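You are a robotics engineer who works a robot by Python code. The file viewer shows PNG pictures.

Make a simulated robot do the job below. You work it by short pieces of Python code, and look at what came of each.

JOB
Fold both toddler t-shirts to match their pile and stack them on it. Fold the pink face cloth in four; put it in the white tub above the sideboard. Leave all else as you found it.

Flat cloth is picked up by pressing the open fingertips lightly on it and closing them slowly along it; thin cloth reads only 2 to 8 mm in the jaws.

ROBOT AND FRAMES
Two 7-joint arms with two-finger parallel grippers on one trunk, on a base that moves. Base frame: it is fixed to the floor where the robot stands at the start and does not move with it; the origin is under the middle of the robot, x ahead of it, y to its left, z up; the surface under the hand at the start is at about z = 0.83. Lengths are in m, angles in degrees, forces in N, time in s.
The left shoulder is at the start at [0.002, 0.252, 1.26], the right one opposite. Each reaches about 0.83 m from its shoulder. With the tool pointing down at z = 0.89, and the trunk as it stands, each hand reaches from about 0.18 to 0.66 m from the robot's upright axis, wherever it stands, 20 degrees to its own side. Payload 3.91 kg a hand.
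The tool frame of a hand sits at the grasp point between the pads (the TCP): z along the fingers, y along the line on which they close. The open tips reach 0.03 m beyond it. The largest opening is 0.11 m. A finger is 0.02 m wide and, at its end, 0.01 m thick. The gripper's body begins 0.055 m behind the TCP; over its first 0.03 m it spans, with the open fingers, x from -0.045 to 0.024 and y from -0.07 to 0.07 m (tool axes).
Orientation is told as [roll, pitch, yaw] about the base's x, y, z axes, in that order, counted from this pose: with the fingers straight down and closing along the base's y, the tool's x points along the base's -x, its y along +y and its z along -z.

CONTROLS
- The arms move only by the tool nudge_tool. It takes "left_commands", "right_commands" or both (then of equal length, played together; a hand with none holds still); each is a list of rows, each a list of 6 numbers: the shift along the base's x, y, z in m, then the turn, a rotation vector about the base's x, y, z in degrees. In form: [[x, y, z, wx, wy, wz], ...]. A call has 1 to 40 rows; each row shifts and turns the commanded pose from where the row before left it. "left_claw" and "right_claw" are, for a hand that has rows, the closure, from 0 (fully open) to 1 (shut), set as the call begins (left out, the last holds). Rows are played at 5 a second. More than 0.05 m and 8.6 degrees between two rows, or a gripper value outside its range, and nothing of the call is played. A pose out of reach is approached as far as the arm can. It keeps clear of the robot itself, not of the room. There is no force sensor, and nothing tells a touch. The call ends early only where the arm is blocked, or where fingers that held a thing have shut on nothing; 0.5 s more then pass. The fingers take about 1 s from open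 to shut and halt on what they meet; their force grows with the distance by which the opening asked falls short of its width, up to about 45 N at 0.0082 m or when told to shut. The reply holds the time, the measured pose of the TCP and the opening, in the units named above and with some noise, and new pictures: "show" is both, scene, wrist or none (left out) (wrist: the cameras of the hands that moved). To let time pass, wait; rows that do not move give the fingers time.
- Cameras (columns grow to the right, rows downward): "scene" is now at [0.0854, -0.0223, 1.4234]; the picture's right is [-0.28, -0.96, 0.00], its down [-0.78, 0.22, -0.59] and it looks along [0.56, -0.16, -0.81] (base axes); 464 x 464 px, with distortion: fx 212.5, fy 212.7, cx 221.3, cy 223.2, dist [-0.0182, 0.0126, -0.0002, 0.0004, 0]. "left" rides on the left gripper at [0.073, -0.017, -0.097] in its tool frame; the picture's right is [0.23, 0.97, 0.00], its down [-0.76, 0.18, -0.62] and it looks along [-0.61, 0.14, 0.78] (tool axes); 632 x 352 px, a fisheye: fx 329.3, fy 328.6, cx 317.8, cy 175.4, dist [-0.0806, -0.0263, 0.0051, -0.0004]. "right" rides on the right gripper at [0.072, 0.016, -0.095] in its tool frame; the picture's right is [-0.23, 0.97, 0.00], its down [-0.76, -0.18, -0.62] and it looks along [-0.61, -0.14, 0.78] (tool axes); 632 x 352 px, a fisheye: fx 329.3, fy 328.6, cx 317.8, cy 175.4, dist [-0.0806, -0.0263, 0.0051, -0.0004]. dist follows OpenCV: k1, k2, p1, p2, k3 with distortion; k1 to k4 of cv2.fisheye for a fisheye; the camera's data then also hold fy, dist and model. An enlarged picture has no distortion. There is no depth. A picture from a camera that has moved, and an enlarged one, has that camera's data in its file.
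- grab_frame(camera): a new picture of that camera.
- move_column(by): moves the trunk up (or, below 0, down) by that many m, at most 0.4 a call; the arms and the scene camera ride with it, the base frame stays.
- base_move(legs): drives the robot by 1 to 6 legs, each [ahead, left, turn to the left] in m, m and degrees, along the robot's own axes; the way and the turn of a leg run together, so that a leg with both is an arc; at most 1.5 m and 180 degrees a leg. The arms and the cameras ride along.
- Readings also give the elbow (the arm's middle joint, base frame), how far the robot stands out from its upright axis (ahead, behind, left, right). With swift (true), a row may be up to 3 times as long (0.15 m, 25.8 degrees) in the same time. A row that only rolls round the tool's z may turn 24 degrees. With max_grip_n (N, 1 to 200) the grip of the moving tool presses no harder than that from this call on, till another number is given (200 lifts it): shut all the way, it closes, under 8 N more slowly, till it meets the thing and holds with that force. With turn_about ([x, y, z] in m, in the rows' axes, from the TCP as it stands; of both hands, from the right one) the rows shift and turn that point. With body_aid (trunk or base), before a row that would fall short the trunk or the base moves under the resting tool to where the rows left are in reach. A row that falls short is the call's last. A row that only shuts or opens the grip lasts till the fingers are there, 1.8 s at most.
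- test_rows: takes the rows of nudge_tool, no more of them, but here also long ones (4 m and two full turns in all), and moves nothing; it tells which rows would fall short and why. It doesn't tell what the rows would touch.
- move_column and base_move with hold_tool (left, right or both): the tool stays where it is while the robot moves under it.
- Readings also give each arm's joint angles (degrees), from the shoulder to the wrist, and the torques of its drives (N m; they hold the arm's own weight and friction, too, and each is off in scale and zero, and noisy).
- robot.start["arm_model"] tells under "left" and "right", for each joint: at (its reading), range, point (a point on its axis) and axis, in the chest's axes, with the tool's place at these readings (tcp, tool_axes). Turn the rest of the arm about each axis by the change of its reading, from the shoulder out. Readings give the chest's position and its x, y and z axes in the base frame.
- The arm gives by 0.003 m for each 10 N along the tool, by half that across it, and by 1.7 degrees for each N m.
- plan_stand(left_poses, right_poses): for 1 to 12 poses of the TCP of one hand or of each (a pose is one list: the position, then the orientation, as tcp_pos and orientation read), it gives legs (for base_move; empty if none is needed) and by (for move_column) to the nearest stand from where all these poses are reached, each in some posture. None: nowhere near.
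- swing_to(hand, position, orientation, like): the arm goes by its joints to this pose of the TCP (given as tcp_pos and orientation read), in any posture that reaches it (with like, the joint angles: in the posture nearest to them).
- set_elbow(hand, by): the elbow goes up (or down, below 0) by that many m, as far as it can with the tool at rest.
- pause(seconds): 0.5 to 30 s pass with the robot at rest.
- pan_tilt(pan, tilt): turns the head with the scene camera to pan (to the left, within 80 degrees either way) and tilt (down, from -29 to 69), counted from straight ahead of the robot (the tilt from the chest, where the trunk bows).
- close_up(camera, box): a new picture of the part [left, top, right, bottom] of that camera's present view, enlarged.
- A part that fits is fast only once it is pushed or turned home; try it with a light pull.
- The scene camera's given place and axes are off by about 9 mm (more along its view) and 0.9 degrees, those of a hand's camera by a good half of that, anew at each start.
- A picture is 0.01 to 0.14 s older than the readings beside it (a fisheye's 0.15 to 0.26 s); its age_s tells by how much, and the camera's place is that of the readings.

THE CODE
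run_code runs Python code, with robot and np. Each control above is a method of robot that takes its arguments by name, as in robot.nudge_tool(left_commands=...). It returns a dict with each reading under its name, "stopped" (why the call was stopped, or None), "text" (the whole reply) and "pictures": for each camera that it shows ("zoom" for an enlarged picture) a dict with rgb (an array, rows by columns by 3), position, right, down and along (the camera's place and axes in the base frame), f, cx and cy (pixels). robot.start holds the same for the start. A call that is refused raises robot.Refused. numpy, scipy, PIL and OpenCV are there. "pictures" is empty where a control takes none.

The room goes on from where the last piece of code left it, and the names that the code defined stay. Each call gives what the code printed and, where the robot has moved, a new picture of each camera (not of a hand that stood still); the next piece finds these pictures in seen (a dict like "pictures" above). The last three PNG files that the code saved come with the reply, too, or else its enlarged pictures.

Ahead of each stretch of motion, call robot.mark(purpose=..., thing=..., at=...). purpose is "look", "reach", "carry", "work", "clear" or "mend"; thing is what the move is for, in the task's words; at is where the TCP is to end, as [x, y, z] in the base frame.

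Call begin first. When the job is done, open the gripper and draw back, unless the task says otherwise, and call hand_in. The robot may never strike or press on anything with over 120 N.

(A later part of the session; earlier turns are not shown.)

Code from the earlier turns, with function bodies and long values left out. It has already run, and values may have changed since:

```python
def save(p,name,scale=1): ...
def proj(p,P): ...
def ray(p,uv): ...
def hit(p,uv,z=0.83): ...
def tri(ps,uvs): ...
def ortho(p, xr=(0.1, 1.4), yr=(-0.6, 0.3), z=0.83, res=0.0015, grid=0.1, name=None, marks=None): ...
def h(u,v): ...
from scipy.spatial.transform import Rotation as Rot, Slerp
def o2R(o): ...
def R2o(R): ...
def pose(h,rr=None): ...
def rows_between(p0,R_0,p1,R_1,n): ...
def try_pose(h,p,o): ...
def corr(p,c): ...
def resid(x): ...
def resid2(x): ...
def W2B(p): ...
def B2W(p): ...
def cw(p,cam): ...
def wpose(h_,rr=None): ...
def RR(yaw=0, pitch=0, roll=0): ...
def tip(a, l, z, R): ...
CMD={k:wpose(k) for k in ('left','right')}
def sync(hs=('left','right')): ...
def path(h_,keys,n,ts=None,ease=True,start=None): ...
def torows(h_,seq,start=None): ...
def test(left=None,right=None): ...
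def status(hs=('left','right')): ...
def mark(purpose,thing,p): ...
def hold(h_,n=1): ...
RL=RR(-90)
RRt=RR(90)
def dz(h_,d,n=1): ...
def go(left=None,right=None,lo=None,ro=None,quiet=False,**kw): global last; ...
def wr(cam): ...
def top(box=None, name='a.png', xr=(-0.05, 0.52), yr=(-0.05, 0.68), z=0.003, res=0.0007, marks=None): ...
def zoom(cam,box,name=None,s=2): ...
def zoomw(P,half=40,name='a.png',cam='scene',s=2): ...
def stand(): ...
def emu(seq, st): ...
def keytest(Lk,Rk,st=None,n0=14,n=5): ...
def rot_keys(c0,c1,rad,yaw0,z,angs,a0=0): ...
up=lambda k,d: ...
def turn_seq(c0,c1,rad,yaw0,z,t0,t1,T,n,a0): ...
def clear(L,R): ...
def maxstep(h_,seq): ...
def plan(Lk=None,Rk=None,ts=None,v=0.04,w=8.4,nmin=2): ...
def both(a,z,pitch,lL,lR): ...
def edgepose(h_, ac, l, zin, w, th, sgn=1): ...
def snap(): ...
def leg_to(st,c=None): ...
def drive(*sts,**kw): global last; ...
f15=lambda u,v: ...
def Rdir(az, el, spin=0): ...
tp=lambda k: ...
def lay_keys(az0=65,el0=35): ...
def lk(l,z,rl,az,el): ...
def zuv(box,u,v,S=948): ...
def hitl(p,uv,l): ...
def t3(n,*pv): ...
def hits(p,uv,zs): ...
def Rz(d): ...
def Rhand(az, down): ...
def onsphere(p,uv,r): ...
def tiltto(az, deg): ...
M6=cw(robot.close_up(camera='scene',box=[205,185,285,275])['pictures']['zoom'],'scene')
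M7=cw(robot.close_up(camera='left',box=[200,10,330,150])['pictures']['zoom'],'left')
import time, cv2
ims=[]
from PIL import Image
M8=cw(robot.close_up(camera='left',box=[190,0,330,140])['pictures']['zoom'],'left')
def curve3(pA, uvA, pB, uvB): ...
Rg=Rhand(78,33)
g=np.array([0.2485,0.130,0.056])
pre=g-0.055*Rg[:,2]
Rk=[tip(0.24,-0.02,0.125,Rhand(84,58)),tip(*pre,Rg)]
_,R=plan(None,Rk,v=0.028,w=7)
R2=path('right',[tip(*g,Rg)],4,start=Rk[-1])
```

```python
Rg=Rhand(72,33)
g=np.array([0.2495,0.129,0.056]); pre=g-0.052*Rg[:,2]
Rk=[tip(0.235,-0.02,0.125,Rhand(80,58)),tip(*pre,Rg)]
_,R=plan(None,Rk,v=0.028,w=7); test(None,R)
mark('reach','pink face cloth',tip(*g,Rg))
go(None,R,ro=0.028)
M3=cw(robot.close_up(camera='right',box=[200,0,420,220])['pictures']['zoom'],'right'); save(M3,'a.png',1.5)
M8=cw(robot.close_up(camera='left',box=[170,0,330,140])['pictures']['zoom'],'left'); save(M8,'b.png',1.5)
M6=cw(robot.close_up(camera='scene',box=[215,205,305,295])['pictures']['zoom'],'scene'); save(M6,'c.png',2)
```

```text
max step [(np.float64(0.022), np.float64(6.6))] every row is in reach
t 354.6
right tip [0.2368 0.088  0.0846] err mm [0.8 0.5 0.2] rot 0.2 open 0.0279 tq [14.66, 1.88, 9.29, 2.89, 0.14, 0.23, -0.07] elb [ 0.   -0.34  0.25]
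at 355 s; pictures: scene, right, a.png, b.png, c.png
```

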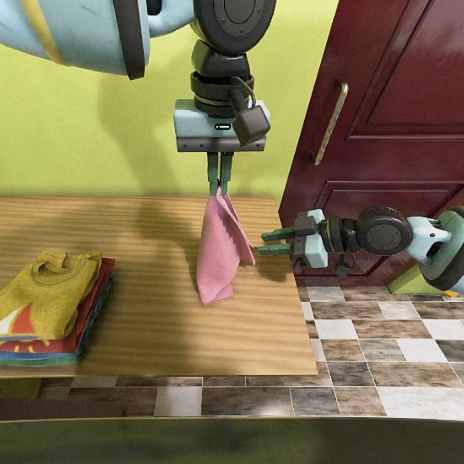

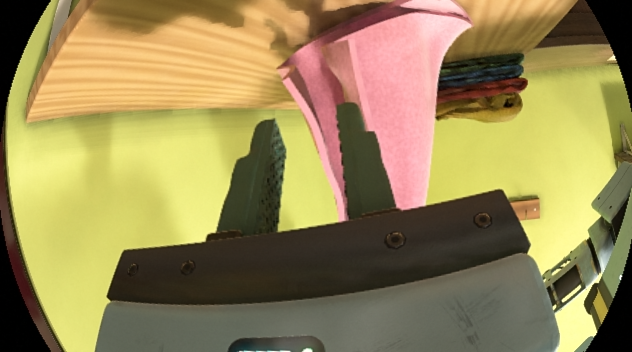

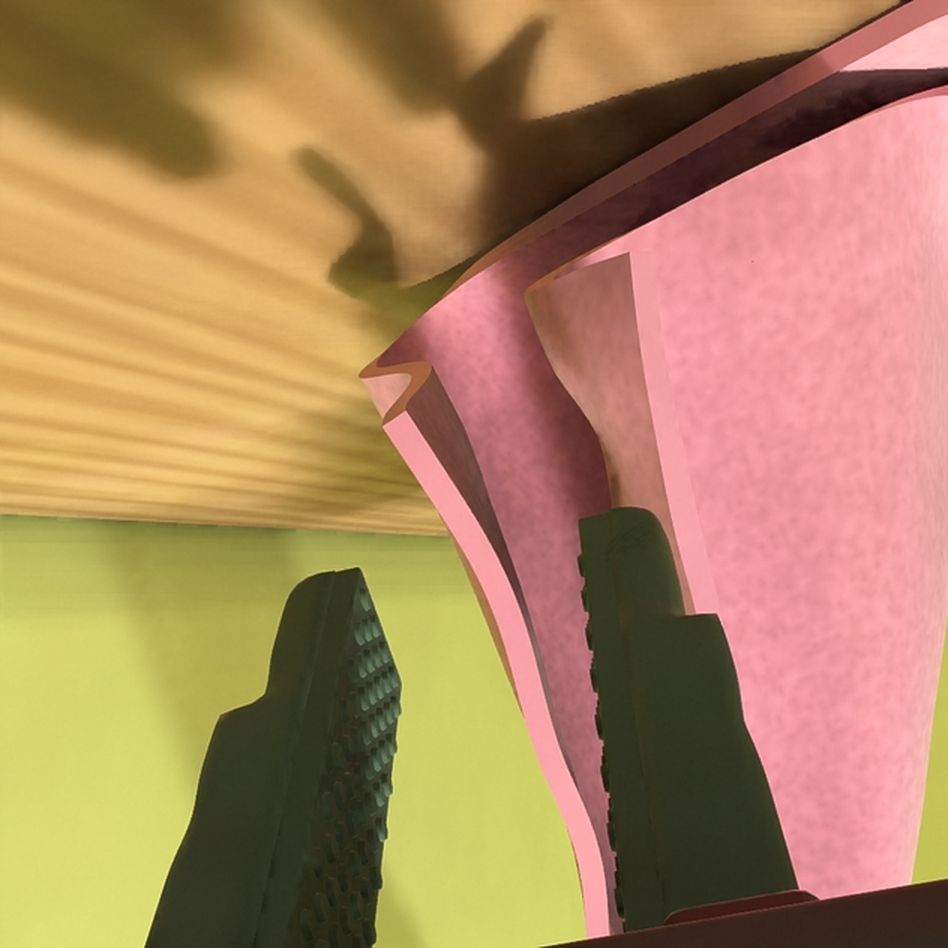

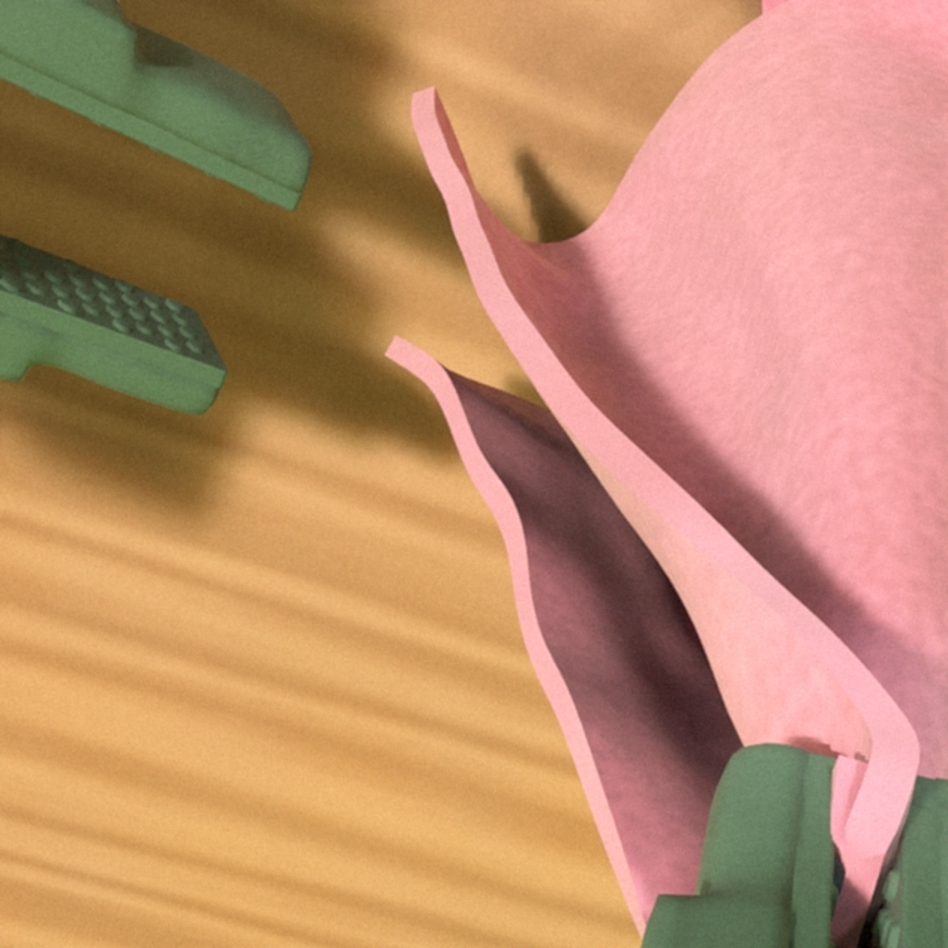

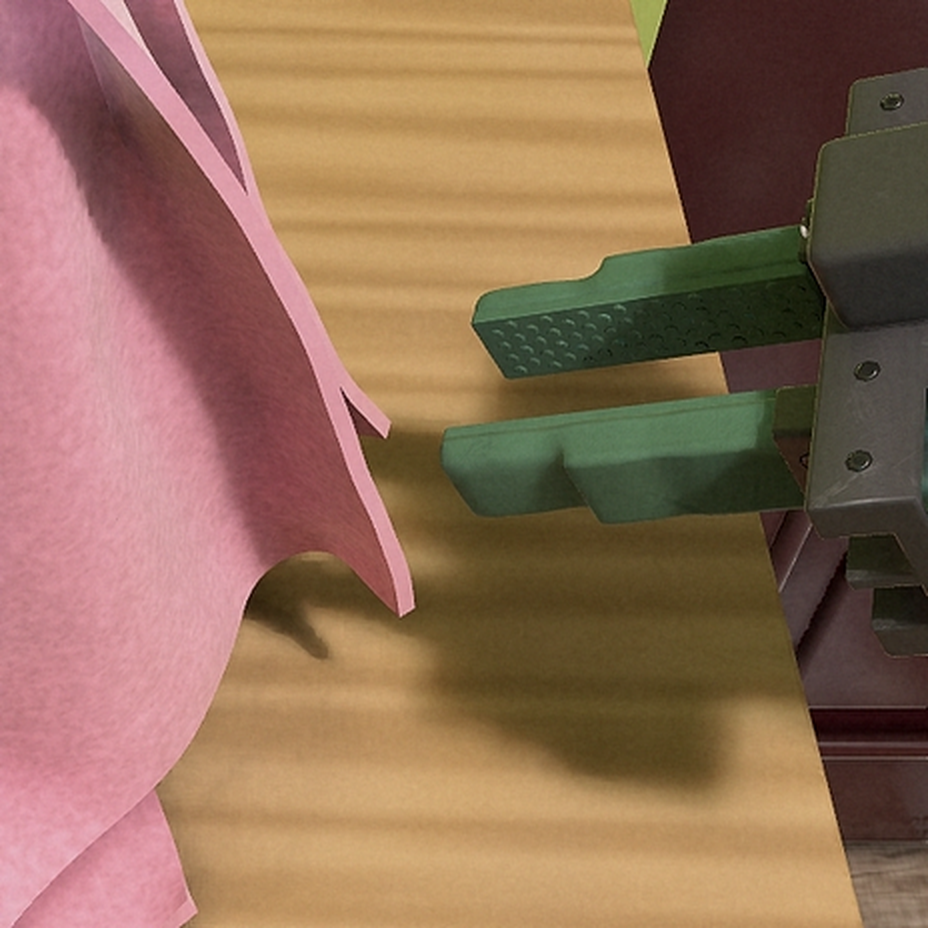

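```python
c2=tri([M3,M8,M6],[f15(395,418),f15(392,346),h(387,432)]); print(c2)
c4=tri([M3,M8,M6],[f15(645,252),f15(424,92),h(407,611)]); print(c4)
f1=tri([M3,M8,M6],[f15(400,685),f15(222,368),h(473,322)]); f2=tri([M3,M8,M6],[f15(359,568),f15(195,312),h(510,378)]); print(f1,f2)
pw,Rw=wpose('right'); tp=pw+0.03*Rw[:,2]
for n,q in [('C2',c2),('C4',c4),('finger top',f1),('finger bottom',f2)]: print(n,np.round(Rw.T@(q[0]-tp),4))
# edge of the wing
print('edge'); curve3(M3,[f15(450,510),f15(505,615),f15(540,730)],M8,[f15(*p) for p in [(392,346),(440,385),(465,440),(505,510),(520,620),(565,720),(640,920)]])
```

```text
(array([0.2492, 0.1011, 0.0527]), [0.0036, 0.0017, 0.0021])
(array([0.2071, 0.1002, 0.0426]), [0.0033, 0.0017, 0.0018])
(array([0.2488, 0.084 , 0.0929]), [0.0019, 0.0033, 0.0039]) (array([0.2458, 0.0744, 0.0771]), [0.0018, 0.0027, 0.0033])
C2 [ 0.018  -0.0076  0.031 ]
C4 [0.034  0.0321 0.0247]
finger top [-0.0068 -0.0127 -0.0046]
finger bottom [ 0.0119 -0.0127 -0.0045]
edge
   [0.255 0.118 0.067] 0.0
   [0.251 0.122 0.085] 0.0
   [0.253 0.132 0.106] 0.0
at 355 s; pictures: none, as the robot has not moved
```

```python
p0,R_=CMD['right']; t0=p0+0.03*R_[:,2]
k1=t0+R_@np.array([0.001,-0.007,0.022]); k2=t0+R_@np.array([0.001,-0.007,0.061])
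_,R=plan(None,[tip(*k1,R_),tip(*k2,R_)],v=0.014); print(len(R),k2)
go(None,R,quiet=True)
M3=cw(robot.close_up(camera='right',box=[200,30,420,250])['pictures']['zoom'],'right'); save(M3,'a.png',1.5)
M8=cw(robot.close_up(camera='left',box=[170,0,330,140])['pictures']['zoom'],'left'); save(M8,'b.png',1.5)
```

```text
6 [0.2583 0.1335 0.0503]
at 356 s; pictures: scene, right, a.png, b.png
```

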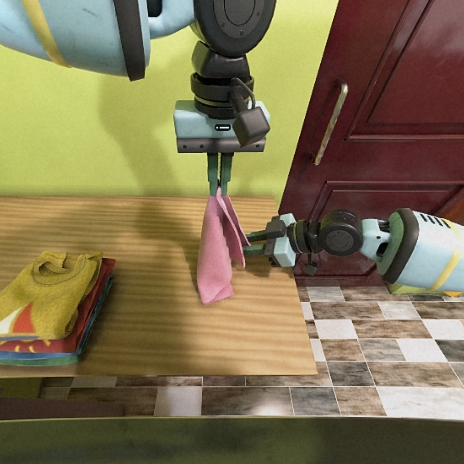

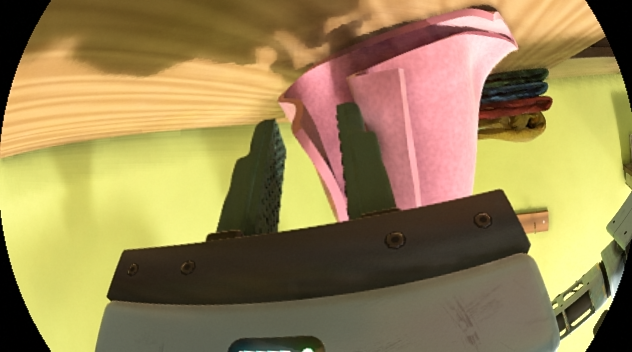

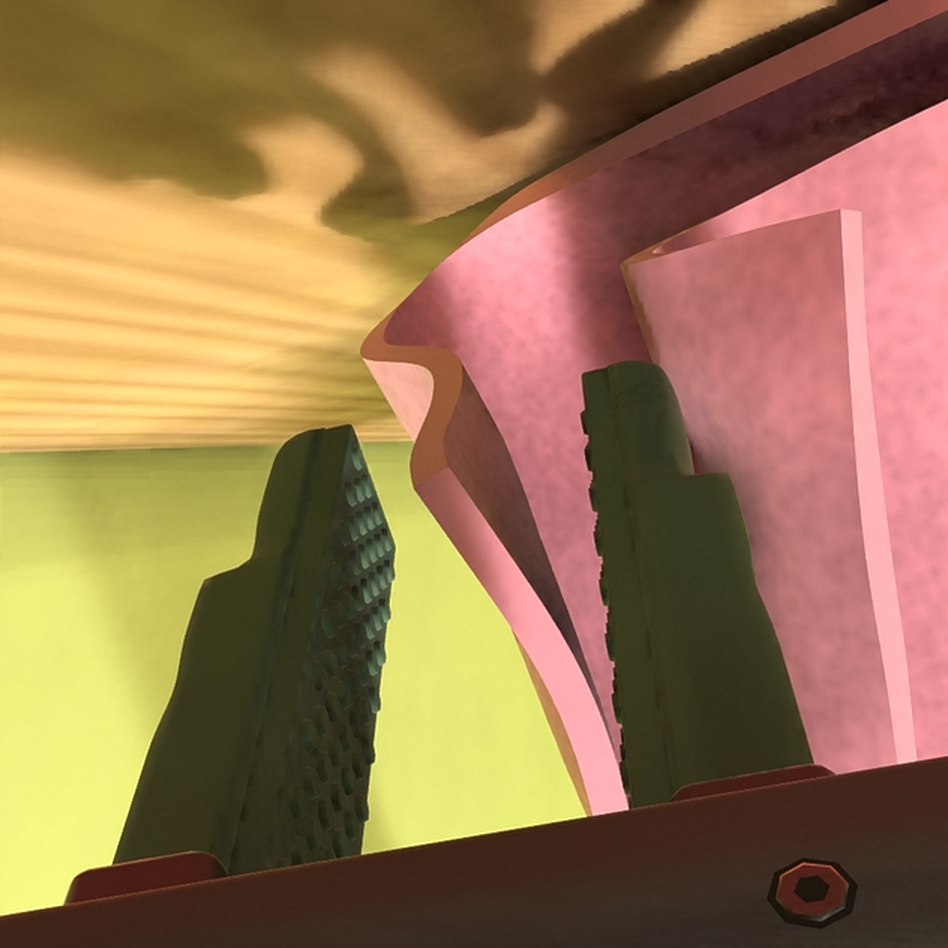

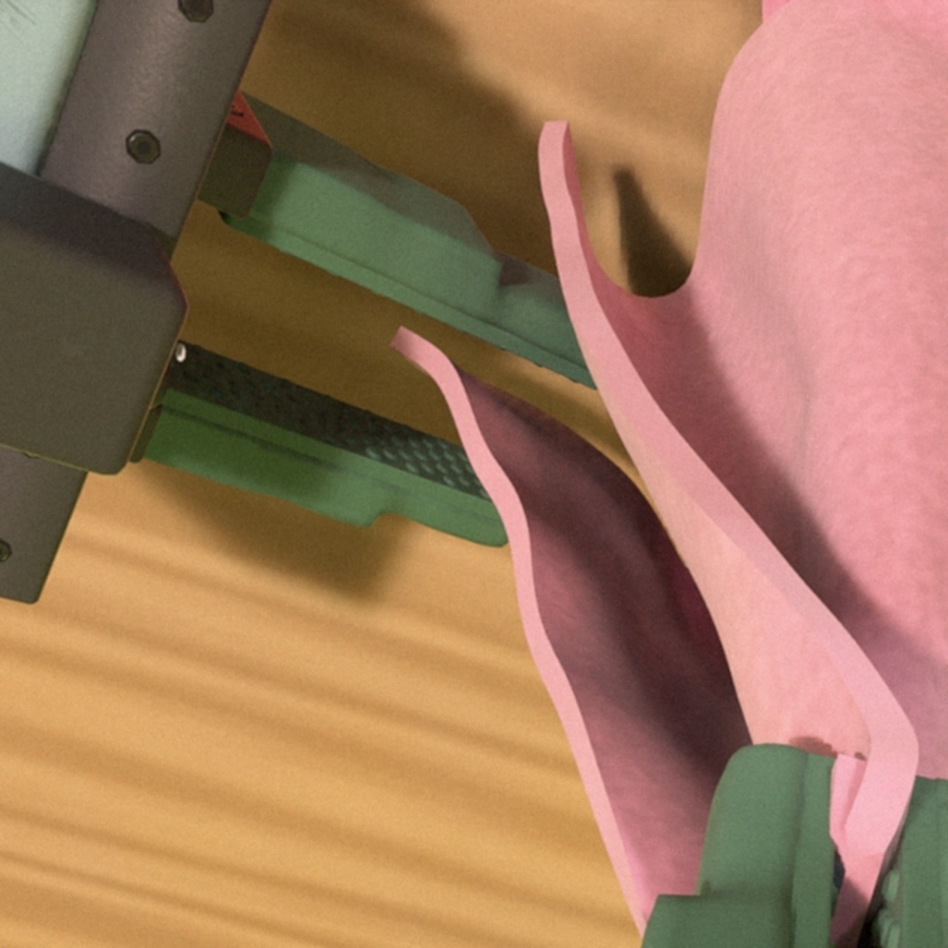

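```python
go(None,hold('right',3),ro=0.0)
pL,RL0=CMD['left']; pR,RR0=CMD['right']
tL=pL+0.03*RL0[:,2]; tR=pR+0.03*RR0[:,2]
eL=np.array([0.125,0.320,0.275]); eR=np.array([0.125,0.110,0.287])
n=18
sL=Slerp([0,1],Rot.from_matrix([RL0,RL])); sR=Slerp([0,1],Rot.from_matrix([RR0,RRt]))
d0=tR-tL; d1=eR-eL; om=np.arccos(d0@d1/np.linalg.norm(d0)/np.linalg.norm(d1))
L=[];R=[]
for i in range(1,n+1):
    u=i/n; s=0.55*u+0.45*(0.5-0.5*np.cos(np.pi*u))
    d=(np.sin((1-s)*om)*d0+np.sin(s*om)*d1)/np.sin(om); d*=1-0.04*np.sin(np.pi*s)
    p=tL+(eL-tL)*s+np.array([0,0,0.035*np.sin(np.pi*s)])
    L.append(tip(*p,sL(s).as_matrix())); R.append(tip(*(p+d),sR(s).as_matrix()))
print(np.linalg.norm(d0)); test(L,R); clear(L,R)
```

```text
t 357.6
right tip [0.2586 0.1334 0.0499] err mm [ 0.3 -0.1 -0.4] rot 0.2 open 0.0027 tq [15.82, 0.25, 9.43, 2.96, 0.08, 0.36, -0.14] elb [ 0.04 -0.3   0.22]
0.2051819504010905
max step [(np.float64(0.013), np.float64(6.6)), (np.float64(0.021), np.float64(4.1))] every row is in reach
min hand distance 0.210, nearest to wall a=0.308
at 358 s; pictures: scene, right
```

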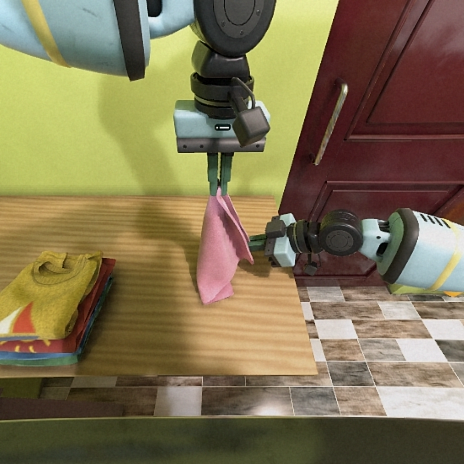

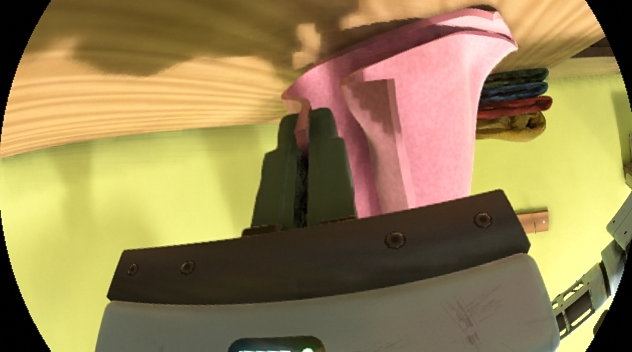

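```python
mark('work','pink face cloth',L[-1])
go(L,R)
M6=cw(robot.close_up(camera='scene',box=[90,130,350,390])['pictures']['zoom'],'scene'); save(M6,'a.png',2)
M8=cw(robot.close_up(camera='left',box=[170,0,450,200])['pictures']['zoom'],'left'); save(M8,'b.png',1.2)
M3=cw(robot.close_up(camera='right',box=[170,0,450,200])['pictures']['zoom'],'right'); save(M3,'c.png',1.2)
```

```text
t 362.0
left tip [0.1258 0.3205 0.2744] err mm [ 0.8  0.3 -0.6] rot 0.4 open 0.0045 tq [15.36, -1.27, 6.57, -4.74, 0.04, 0.05, -0.04] elb [0.07 0.62 0.44]
right tip [0.1257 0.1102 0.2868] err mm [ 0.8  0.2 -0.2] rot 0.2 open 0.0027 tq [15.25, -0.78, 8.1, -2.27, -0.03, -0.46, -0.24] elb [ 0.1  -0.19  0.45]
at 364 s; pictures: scene, right, left, a.png, b.png, c.png
```

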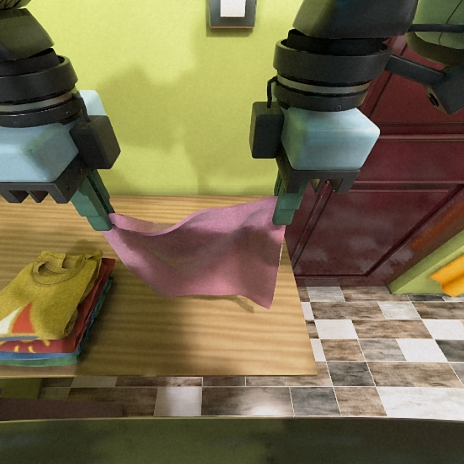

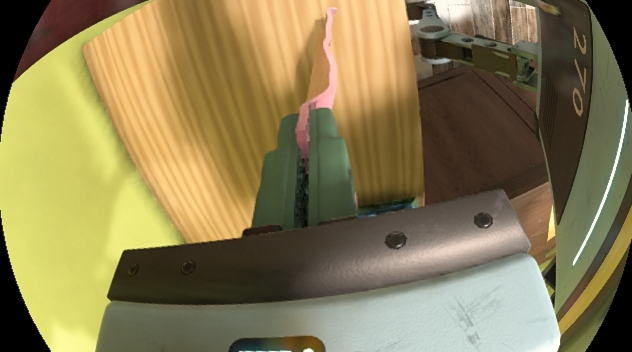

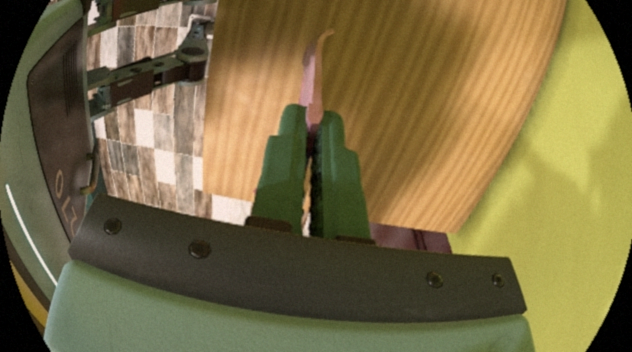

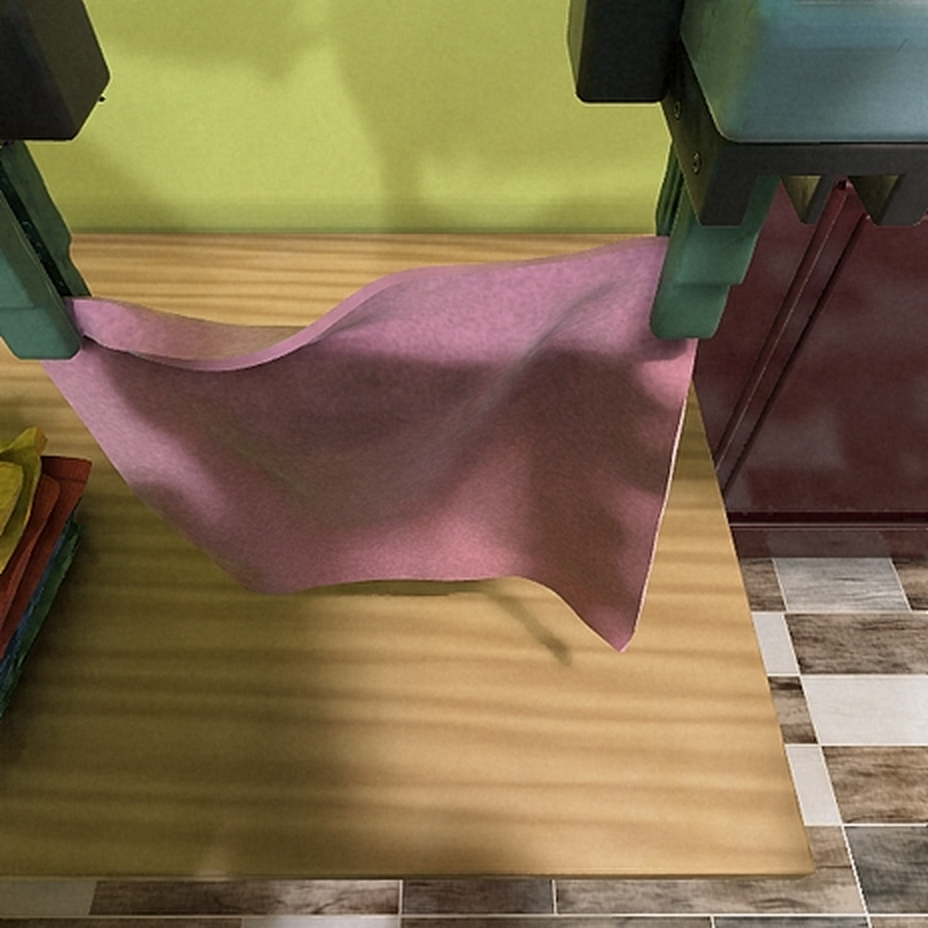

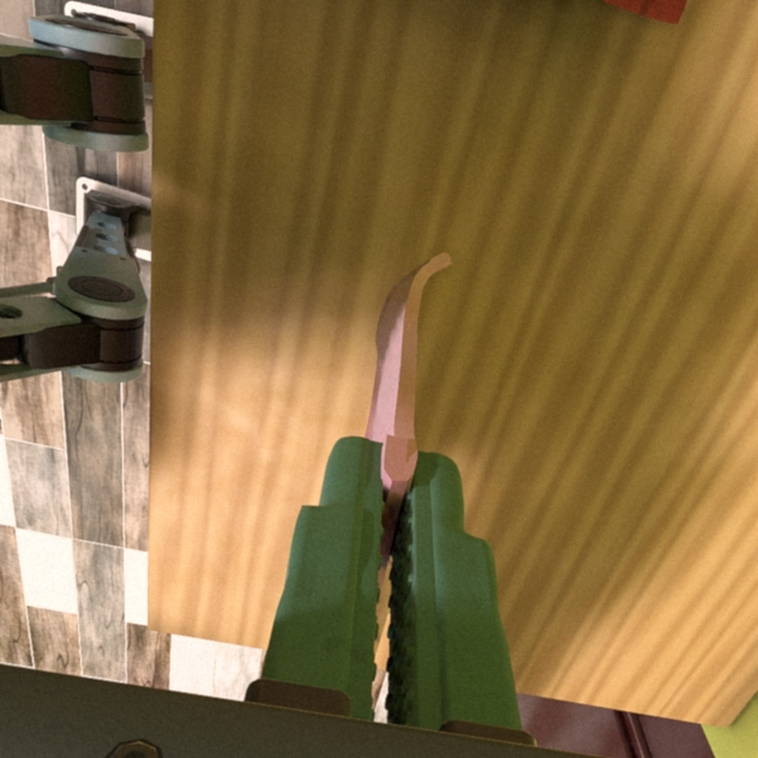

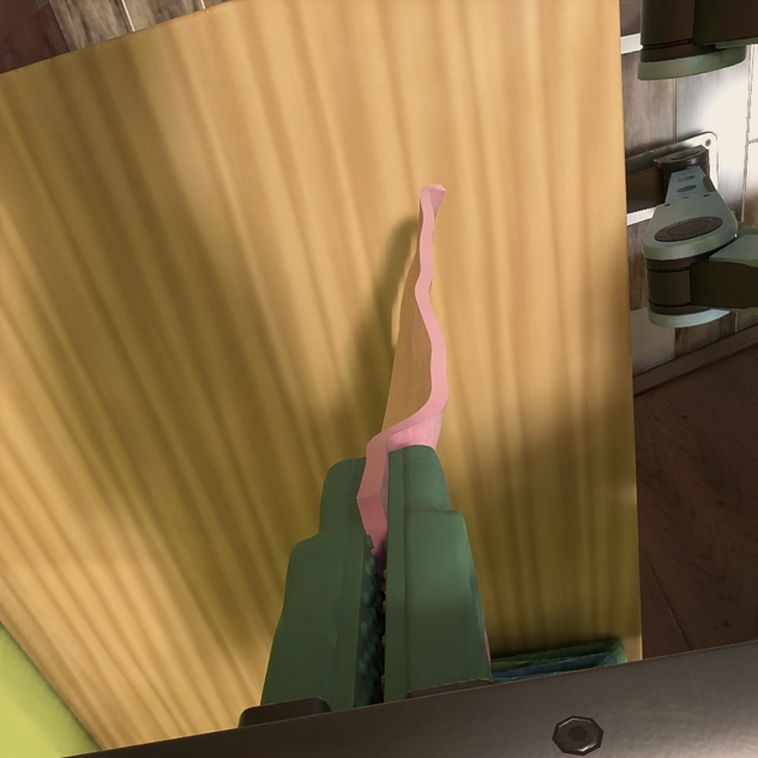

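```python
def f12(u,v): return (u/1.2,v/1.2)
print('bottom right',tri([M6,M3],[h(623,650),f12(432,188)]))
print('bottom left approx',tri([M6,M8],[h(262,590),f12(430,268)]))
for z in (0.05,0.06,0.07): print(hit(M8,f12(447,260),z),hit(M6,h(262,590),z))
def hita(p,uv,a):
    o=np.array(p['position']); d=hit(p,uv,0.0)[0]-o; return np.round(o+d*(a-o[0])/d[0],3)
for uv in [(85,337),(220,365),(310,330),(400,272),(560,257),(665,238),(697,340),(45,362)]: print(uv,hita(M6,h(*uv),0.125))
```

```text
bottom right (array([0.1029, 0.0918, 0.0306]), [0.0028, 0.0028])
bottom left approx (array([0.1453, 0.3055, 0.0152]), [0.0032, 0.0032])
[[0.1517 0.3168 0.05  ]] [[0.1279 0.2973 0.05  ]]
[[0.1506 0.3189 0.06  ]] [[0.1237 0.2945 0.06  ]]
[[0.1495 0.3211 0.07  ]] [[0.1196 0.2917 0.07  ]]
(85, 337) [0.125 0.313 0.275]
(220, 365) [0.125 0.27  0.259]
(310, 330) [0.125 0.234 0.278]
(400, 272) [0.125 0.201 0.306]
(560, 257) [0.125 0.15  0.313]
(665, 238) [0.125 0.119 0.321]
(697, 340) [0.125 0.098 0.273]
(45, 362) [0.125 0.333 0.261]
at 364 s; pictures: none, as the robot has not moved
```

```python
ks=[(0.135,0.238,2),(0.175,0.212,6),(0.228,0.172,11),(0.28,0.122,14),(0.315,0.085,12)]
lL,lR=0.327,0.104
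Lk=[tip(a,lL,z,RR(-90,p)) for a,z,p in ks]; Rk=[tip(a,lR,z+0.007,RR(90,p)) for a,z,p in ks]
L,R=plan(Lk,Rk,v=0.024); print(len(L)); test(L,R)
go(L,R)
top(xr=(0.0,0.5),yr=(-0.02,0.48),res=0.00055)
```

```text
15
max step [(np.float64(0.023), np.float64(1.7)), (np.float64(0.024), np.float64(1.7))] every row is in reach
t 368.8
left tip [0.316  0.327  0.0845] err mm [ 1.1 -0.1 -0.5] rot 0.3 open 0.0045 tq [21.81, 1.08, 6.46, -2.16, -0.11, 0.03, 0.08] elb [0.14 0.53 0.33]
right tip [0.3161 0.1038 0.0919] err mm [ 1.2 -0.4 -0.1] rot 0.3 open 0.0027 tq [21.81, -1.01, 8.63, 0.14, 0.08, -0.58, -0.22] elb [ 0.15 -0.12  0.32]
at 369 s; pictures: scene, right, left, a.png
```

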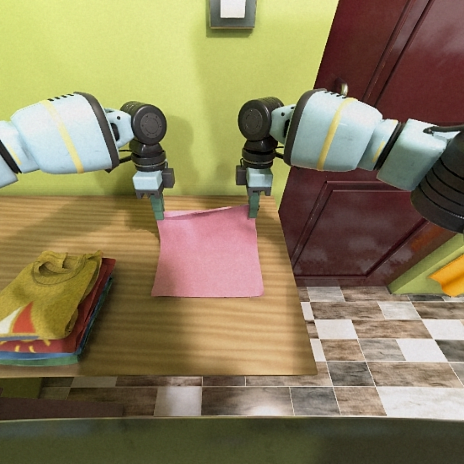

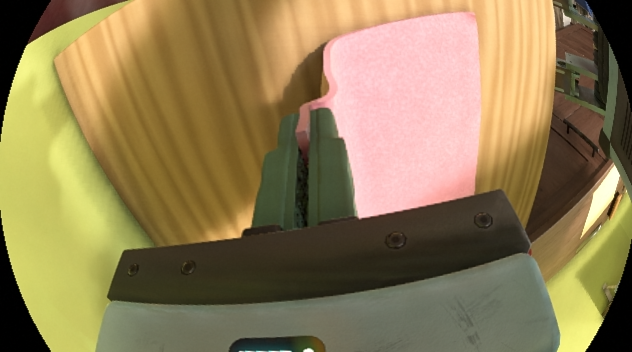

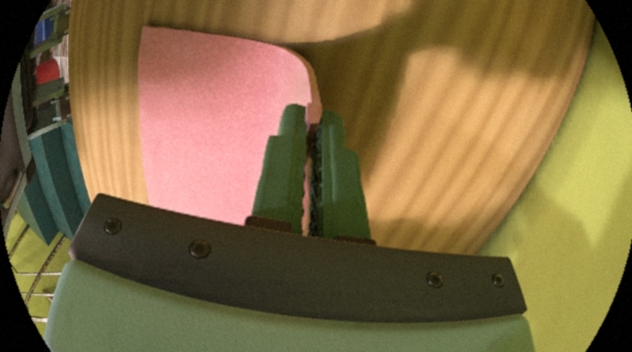

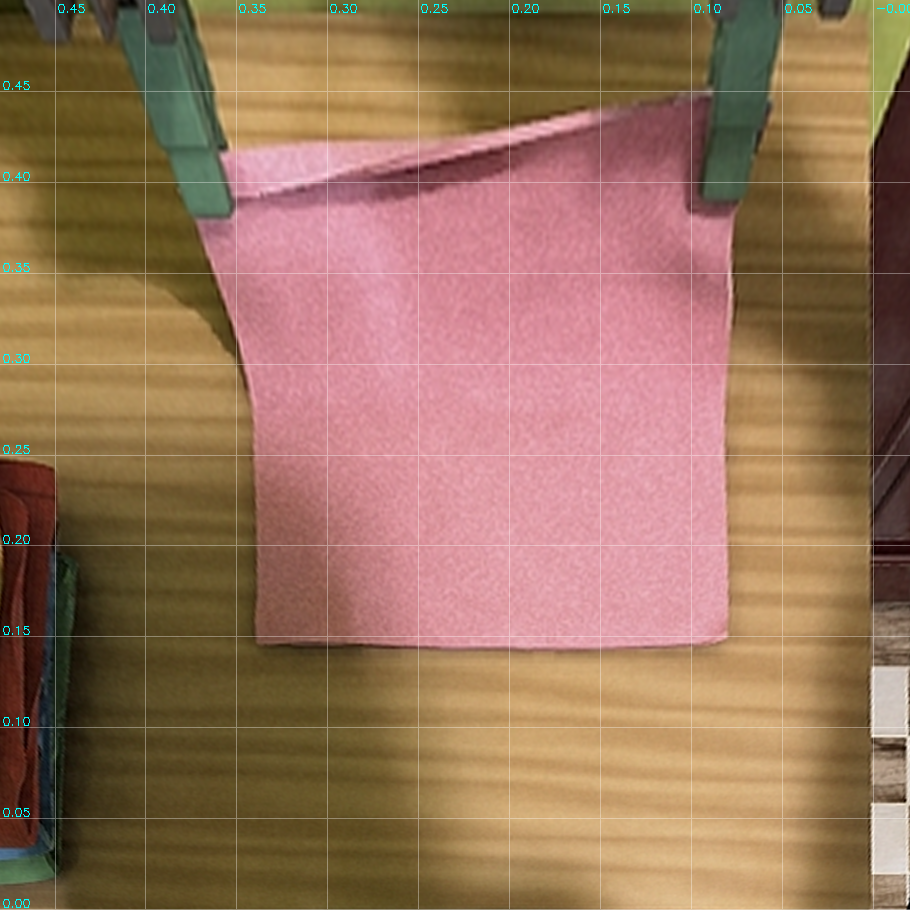

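```python
M8=cw(robot.close_up(camera='left',box=[120,0,380,160])['pictures']['zoom'],'left'); save(M8,'b.png',1.5)
M3=cw(robot.close_up(camera='right',box=[260,0,520,160])['pictures']['zoom'],'right'); save(M3,'c.png',1.5)
pr=cw(robot.grab_frame(camera='right')['pictures']['right'],'right'); pl=cw(robot.grab_frame(camera='left')['pictures']['left'],'left')
print(hit(pl,(143,26),0.003),hit(pr,(476,13),0.003),hit(pl,(250,40),0.003),hit(pr,(380,26),0.003))
```

```text
[[0.148  0.3323 0.003 ]] [[0.1456 0.0852 0.003 ]] [[0.251  0.3339 0.003 ]] [[0.2403 0.0852 0.003 ]]
at 369 s; pictures: b.png, c.png
```

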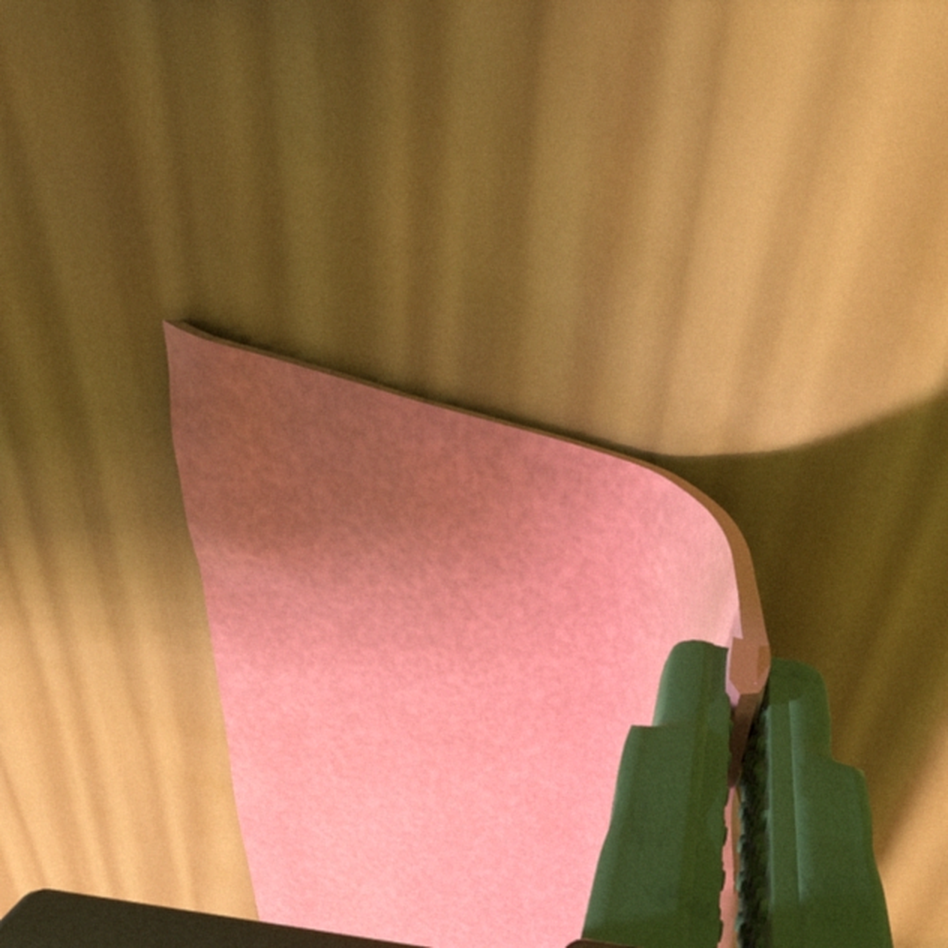

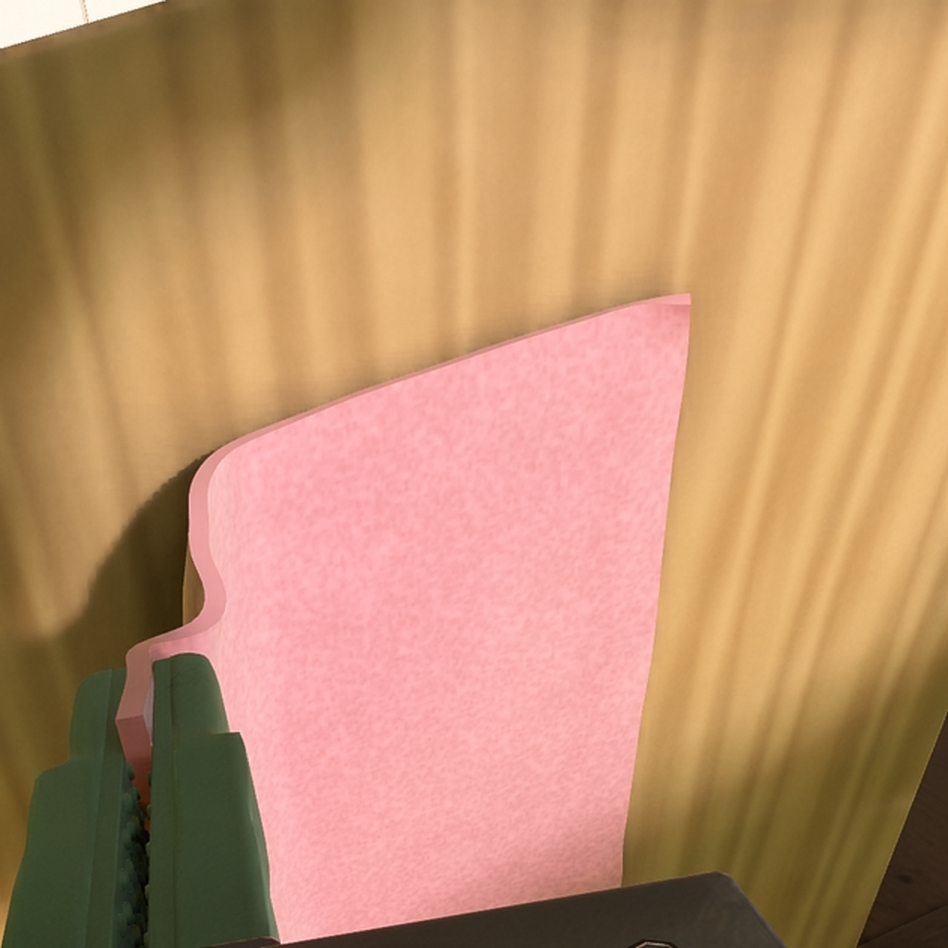

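```python
ks=[(0.28,0.095,2),(0.235,0.083,-12),(0.201,0.05,-23),(0.186,0.017,-28)]
lL,lR=0.3215,0.0975
Lk=[tip(a,lL,z,RR(-90,p)) for a,z,p in ks]; Rk=[tip(a-0.006*min(1,i/2),lR,z+0.005*(3-i)/3,RR(90,p)) for i,(a,z,p) in enumerate(ks)]
L,R=plan(Lk,Rk,v=0.02); print(len(L)); test(L,R)
mark('work','pink face cloth',Lk[-1])
go(L,R)
top(xr=(0.05,0.4),yr=(0.03,0.38),res=0.0004)
M8=cw(robot.close_up(camera='left',box=[200,20,440,240])['pictures']['zoom'],'left'); save(M8,'b.png',1.3)
M3=cw(robot.close_up(camera='right',box=[190,20,430,240])['pictures']['zoom'],'right'); save(M3,'c.png',1.3)
```

```text
13
max step [(np.float64(0.018), np.float64(4.3)), (np.float64(0.019), np.float64(4.3))] every row is in reach
t 372.5
left tip [0.1867 0.3221 0.0167] err mm [ 0.7  0.4 -0.3] rot 0.4 open 0.0045 tq [15.27, 1.46, 5.49, -0.4, -0.7, -0.12, -0.01] elb [0.1  0.62 0.3 ]
right tip [0.1803 0.0978 0.0171] err mm [0.3 0.2 0.1] rot 0.4 open 0.0027 tq [14.87, -0.88, 7.61, 2.81, -0.48, -0.82, -0.12] elb [ 0.13 -0.19  0.31]
at 373 s; pictures: scene, right, left, a.png, b.png, c.png
```

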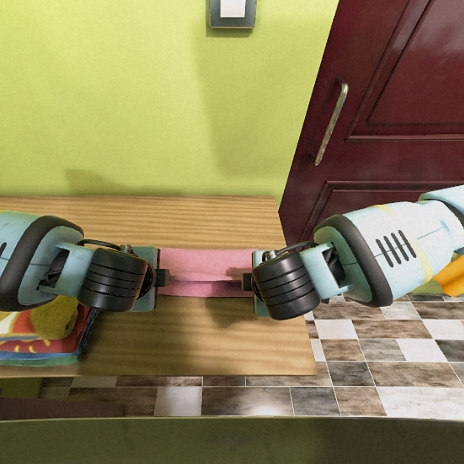

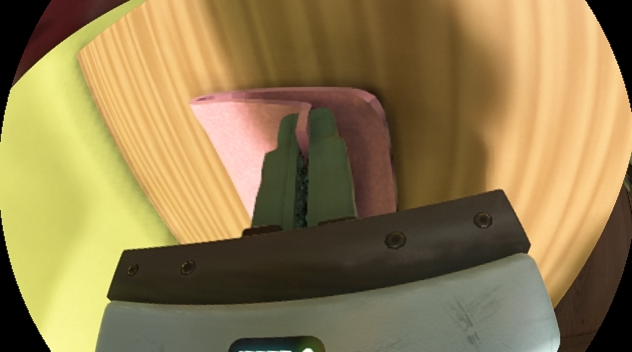

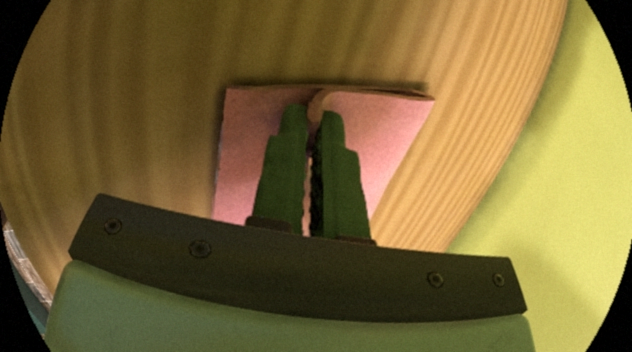

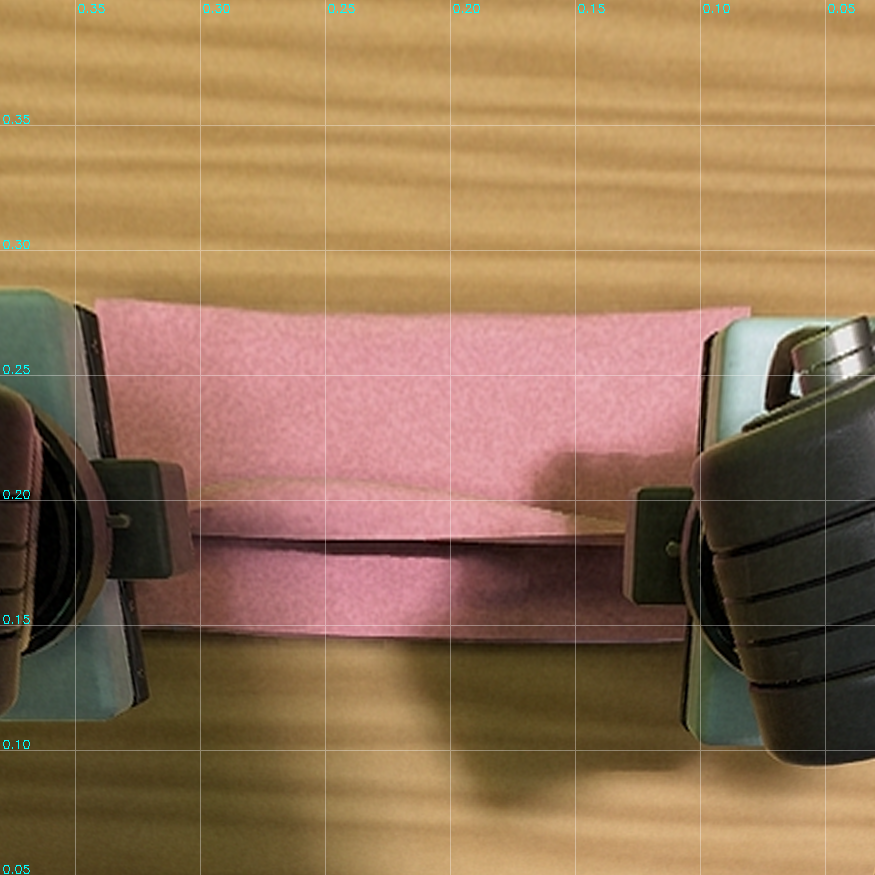

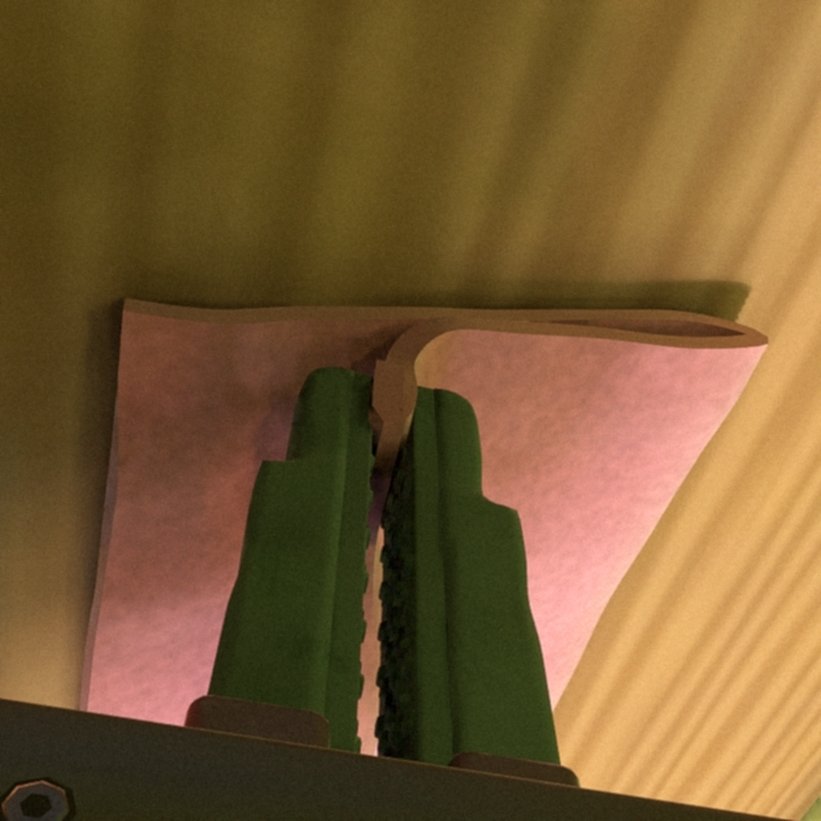

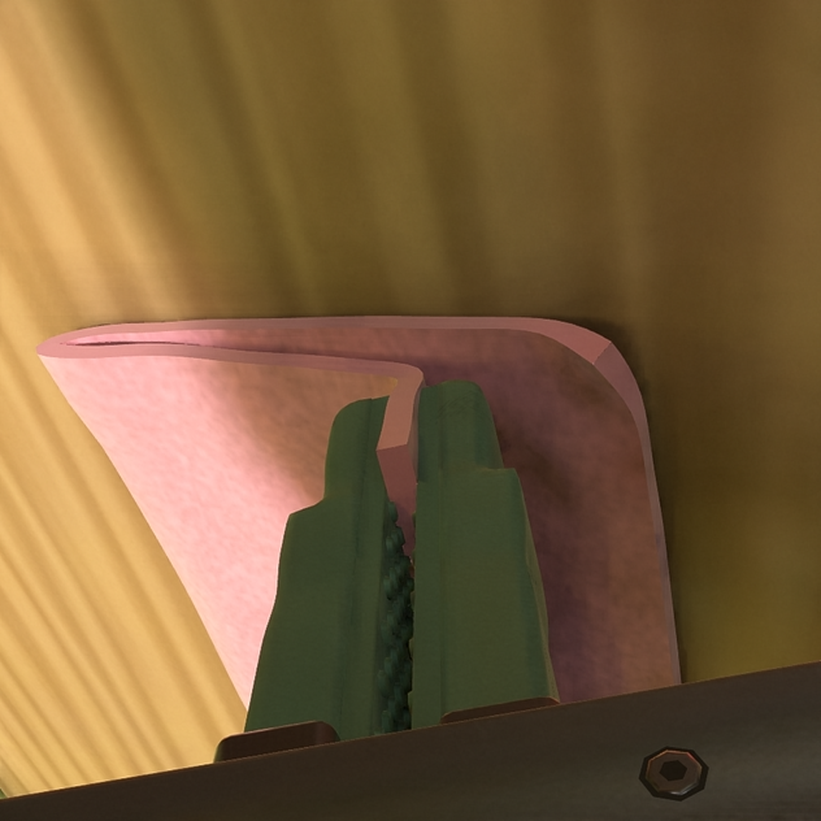

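```python
go(hold('left',1),[tip(0.176,lR,0.016,RR(90,-28))],quiet=True)
mark('clear','pink face cloth',tip(0.15,0.33,0.085,RR(-70,-8)))
go(hold('left',2),hold('right',2),lo=0.034,ro=0.024,quiet=True)
Lk=[tip(0.172,lL,0.036,RR(-90,-25)),tip(0.16,lL+0.003,0.06,RR(-84,-17)),tip(0.175,0.33,0.08,RR(-62,-8))]
Rk=[tip(0.158,lR,0.026,RR(90,-24)),tip(0.14,lR-0.004,0.05,RR(88,-16)),tip(0.14,0.06,0.09,RR(78,-8))]
L,R=plan(Lk,Rk,v=0.018); print(len(L)); test(L,R)
go(L,R)
top(xr=(0.05,0.4),yr=(0.03,0.38),res=0.0004)
M8=cw(robot.close_up(camera='left',box=[200,20,500,240])['pictures']['zoom'],'left'); save(M8,'b.png',1.3)
M3=cw(robot.close_up(camera='right',box=[130,20,430,240])['pictures']['zoom'],'right'); save(M3,'c.png',1.3)
```

```text
7
max step [(np.float64(0.016), np.float64(7.7)), (np.float64(0.017), np.float64(4.5))] every row is in reach
t 376.1
left tip [0.1758 0.3306 0.08  ] err mm [ 1.   0.7 -0. ] rot 0.4 open 0.0345 tq [15.25, 0.84, 7.26, -1.78, -0.11, 0.22, -0.04] elb [0.09 0.63 0.33]
right tip [0.14   0.0602 0.0903] err mm [-0.   0.   0.3] rot 0.2 open 0.0237 tq [15.46, -1.63, 8.18, 0.56, -0.07, -0.44, -0.24] elb [ 0.1  -0.25  0.35]
at 376 s; pictures: scene, right, left, a.png, b.png, c.png
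```

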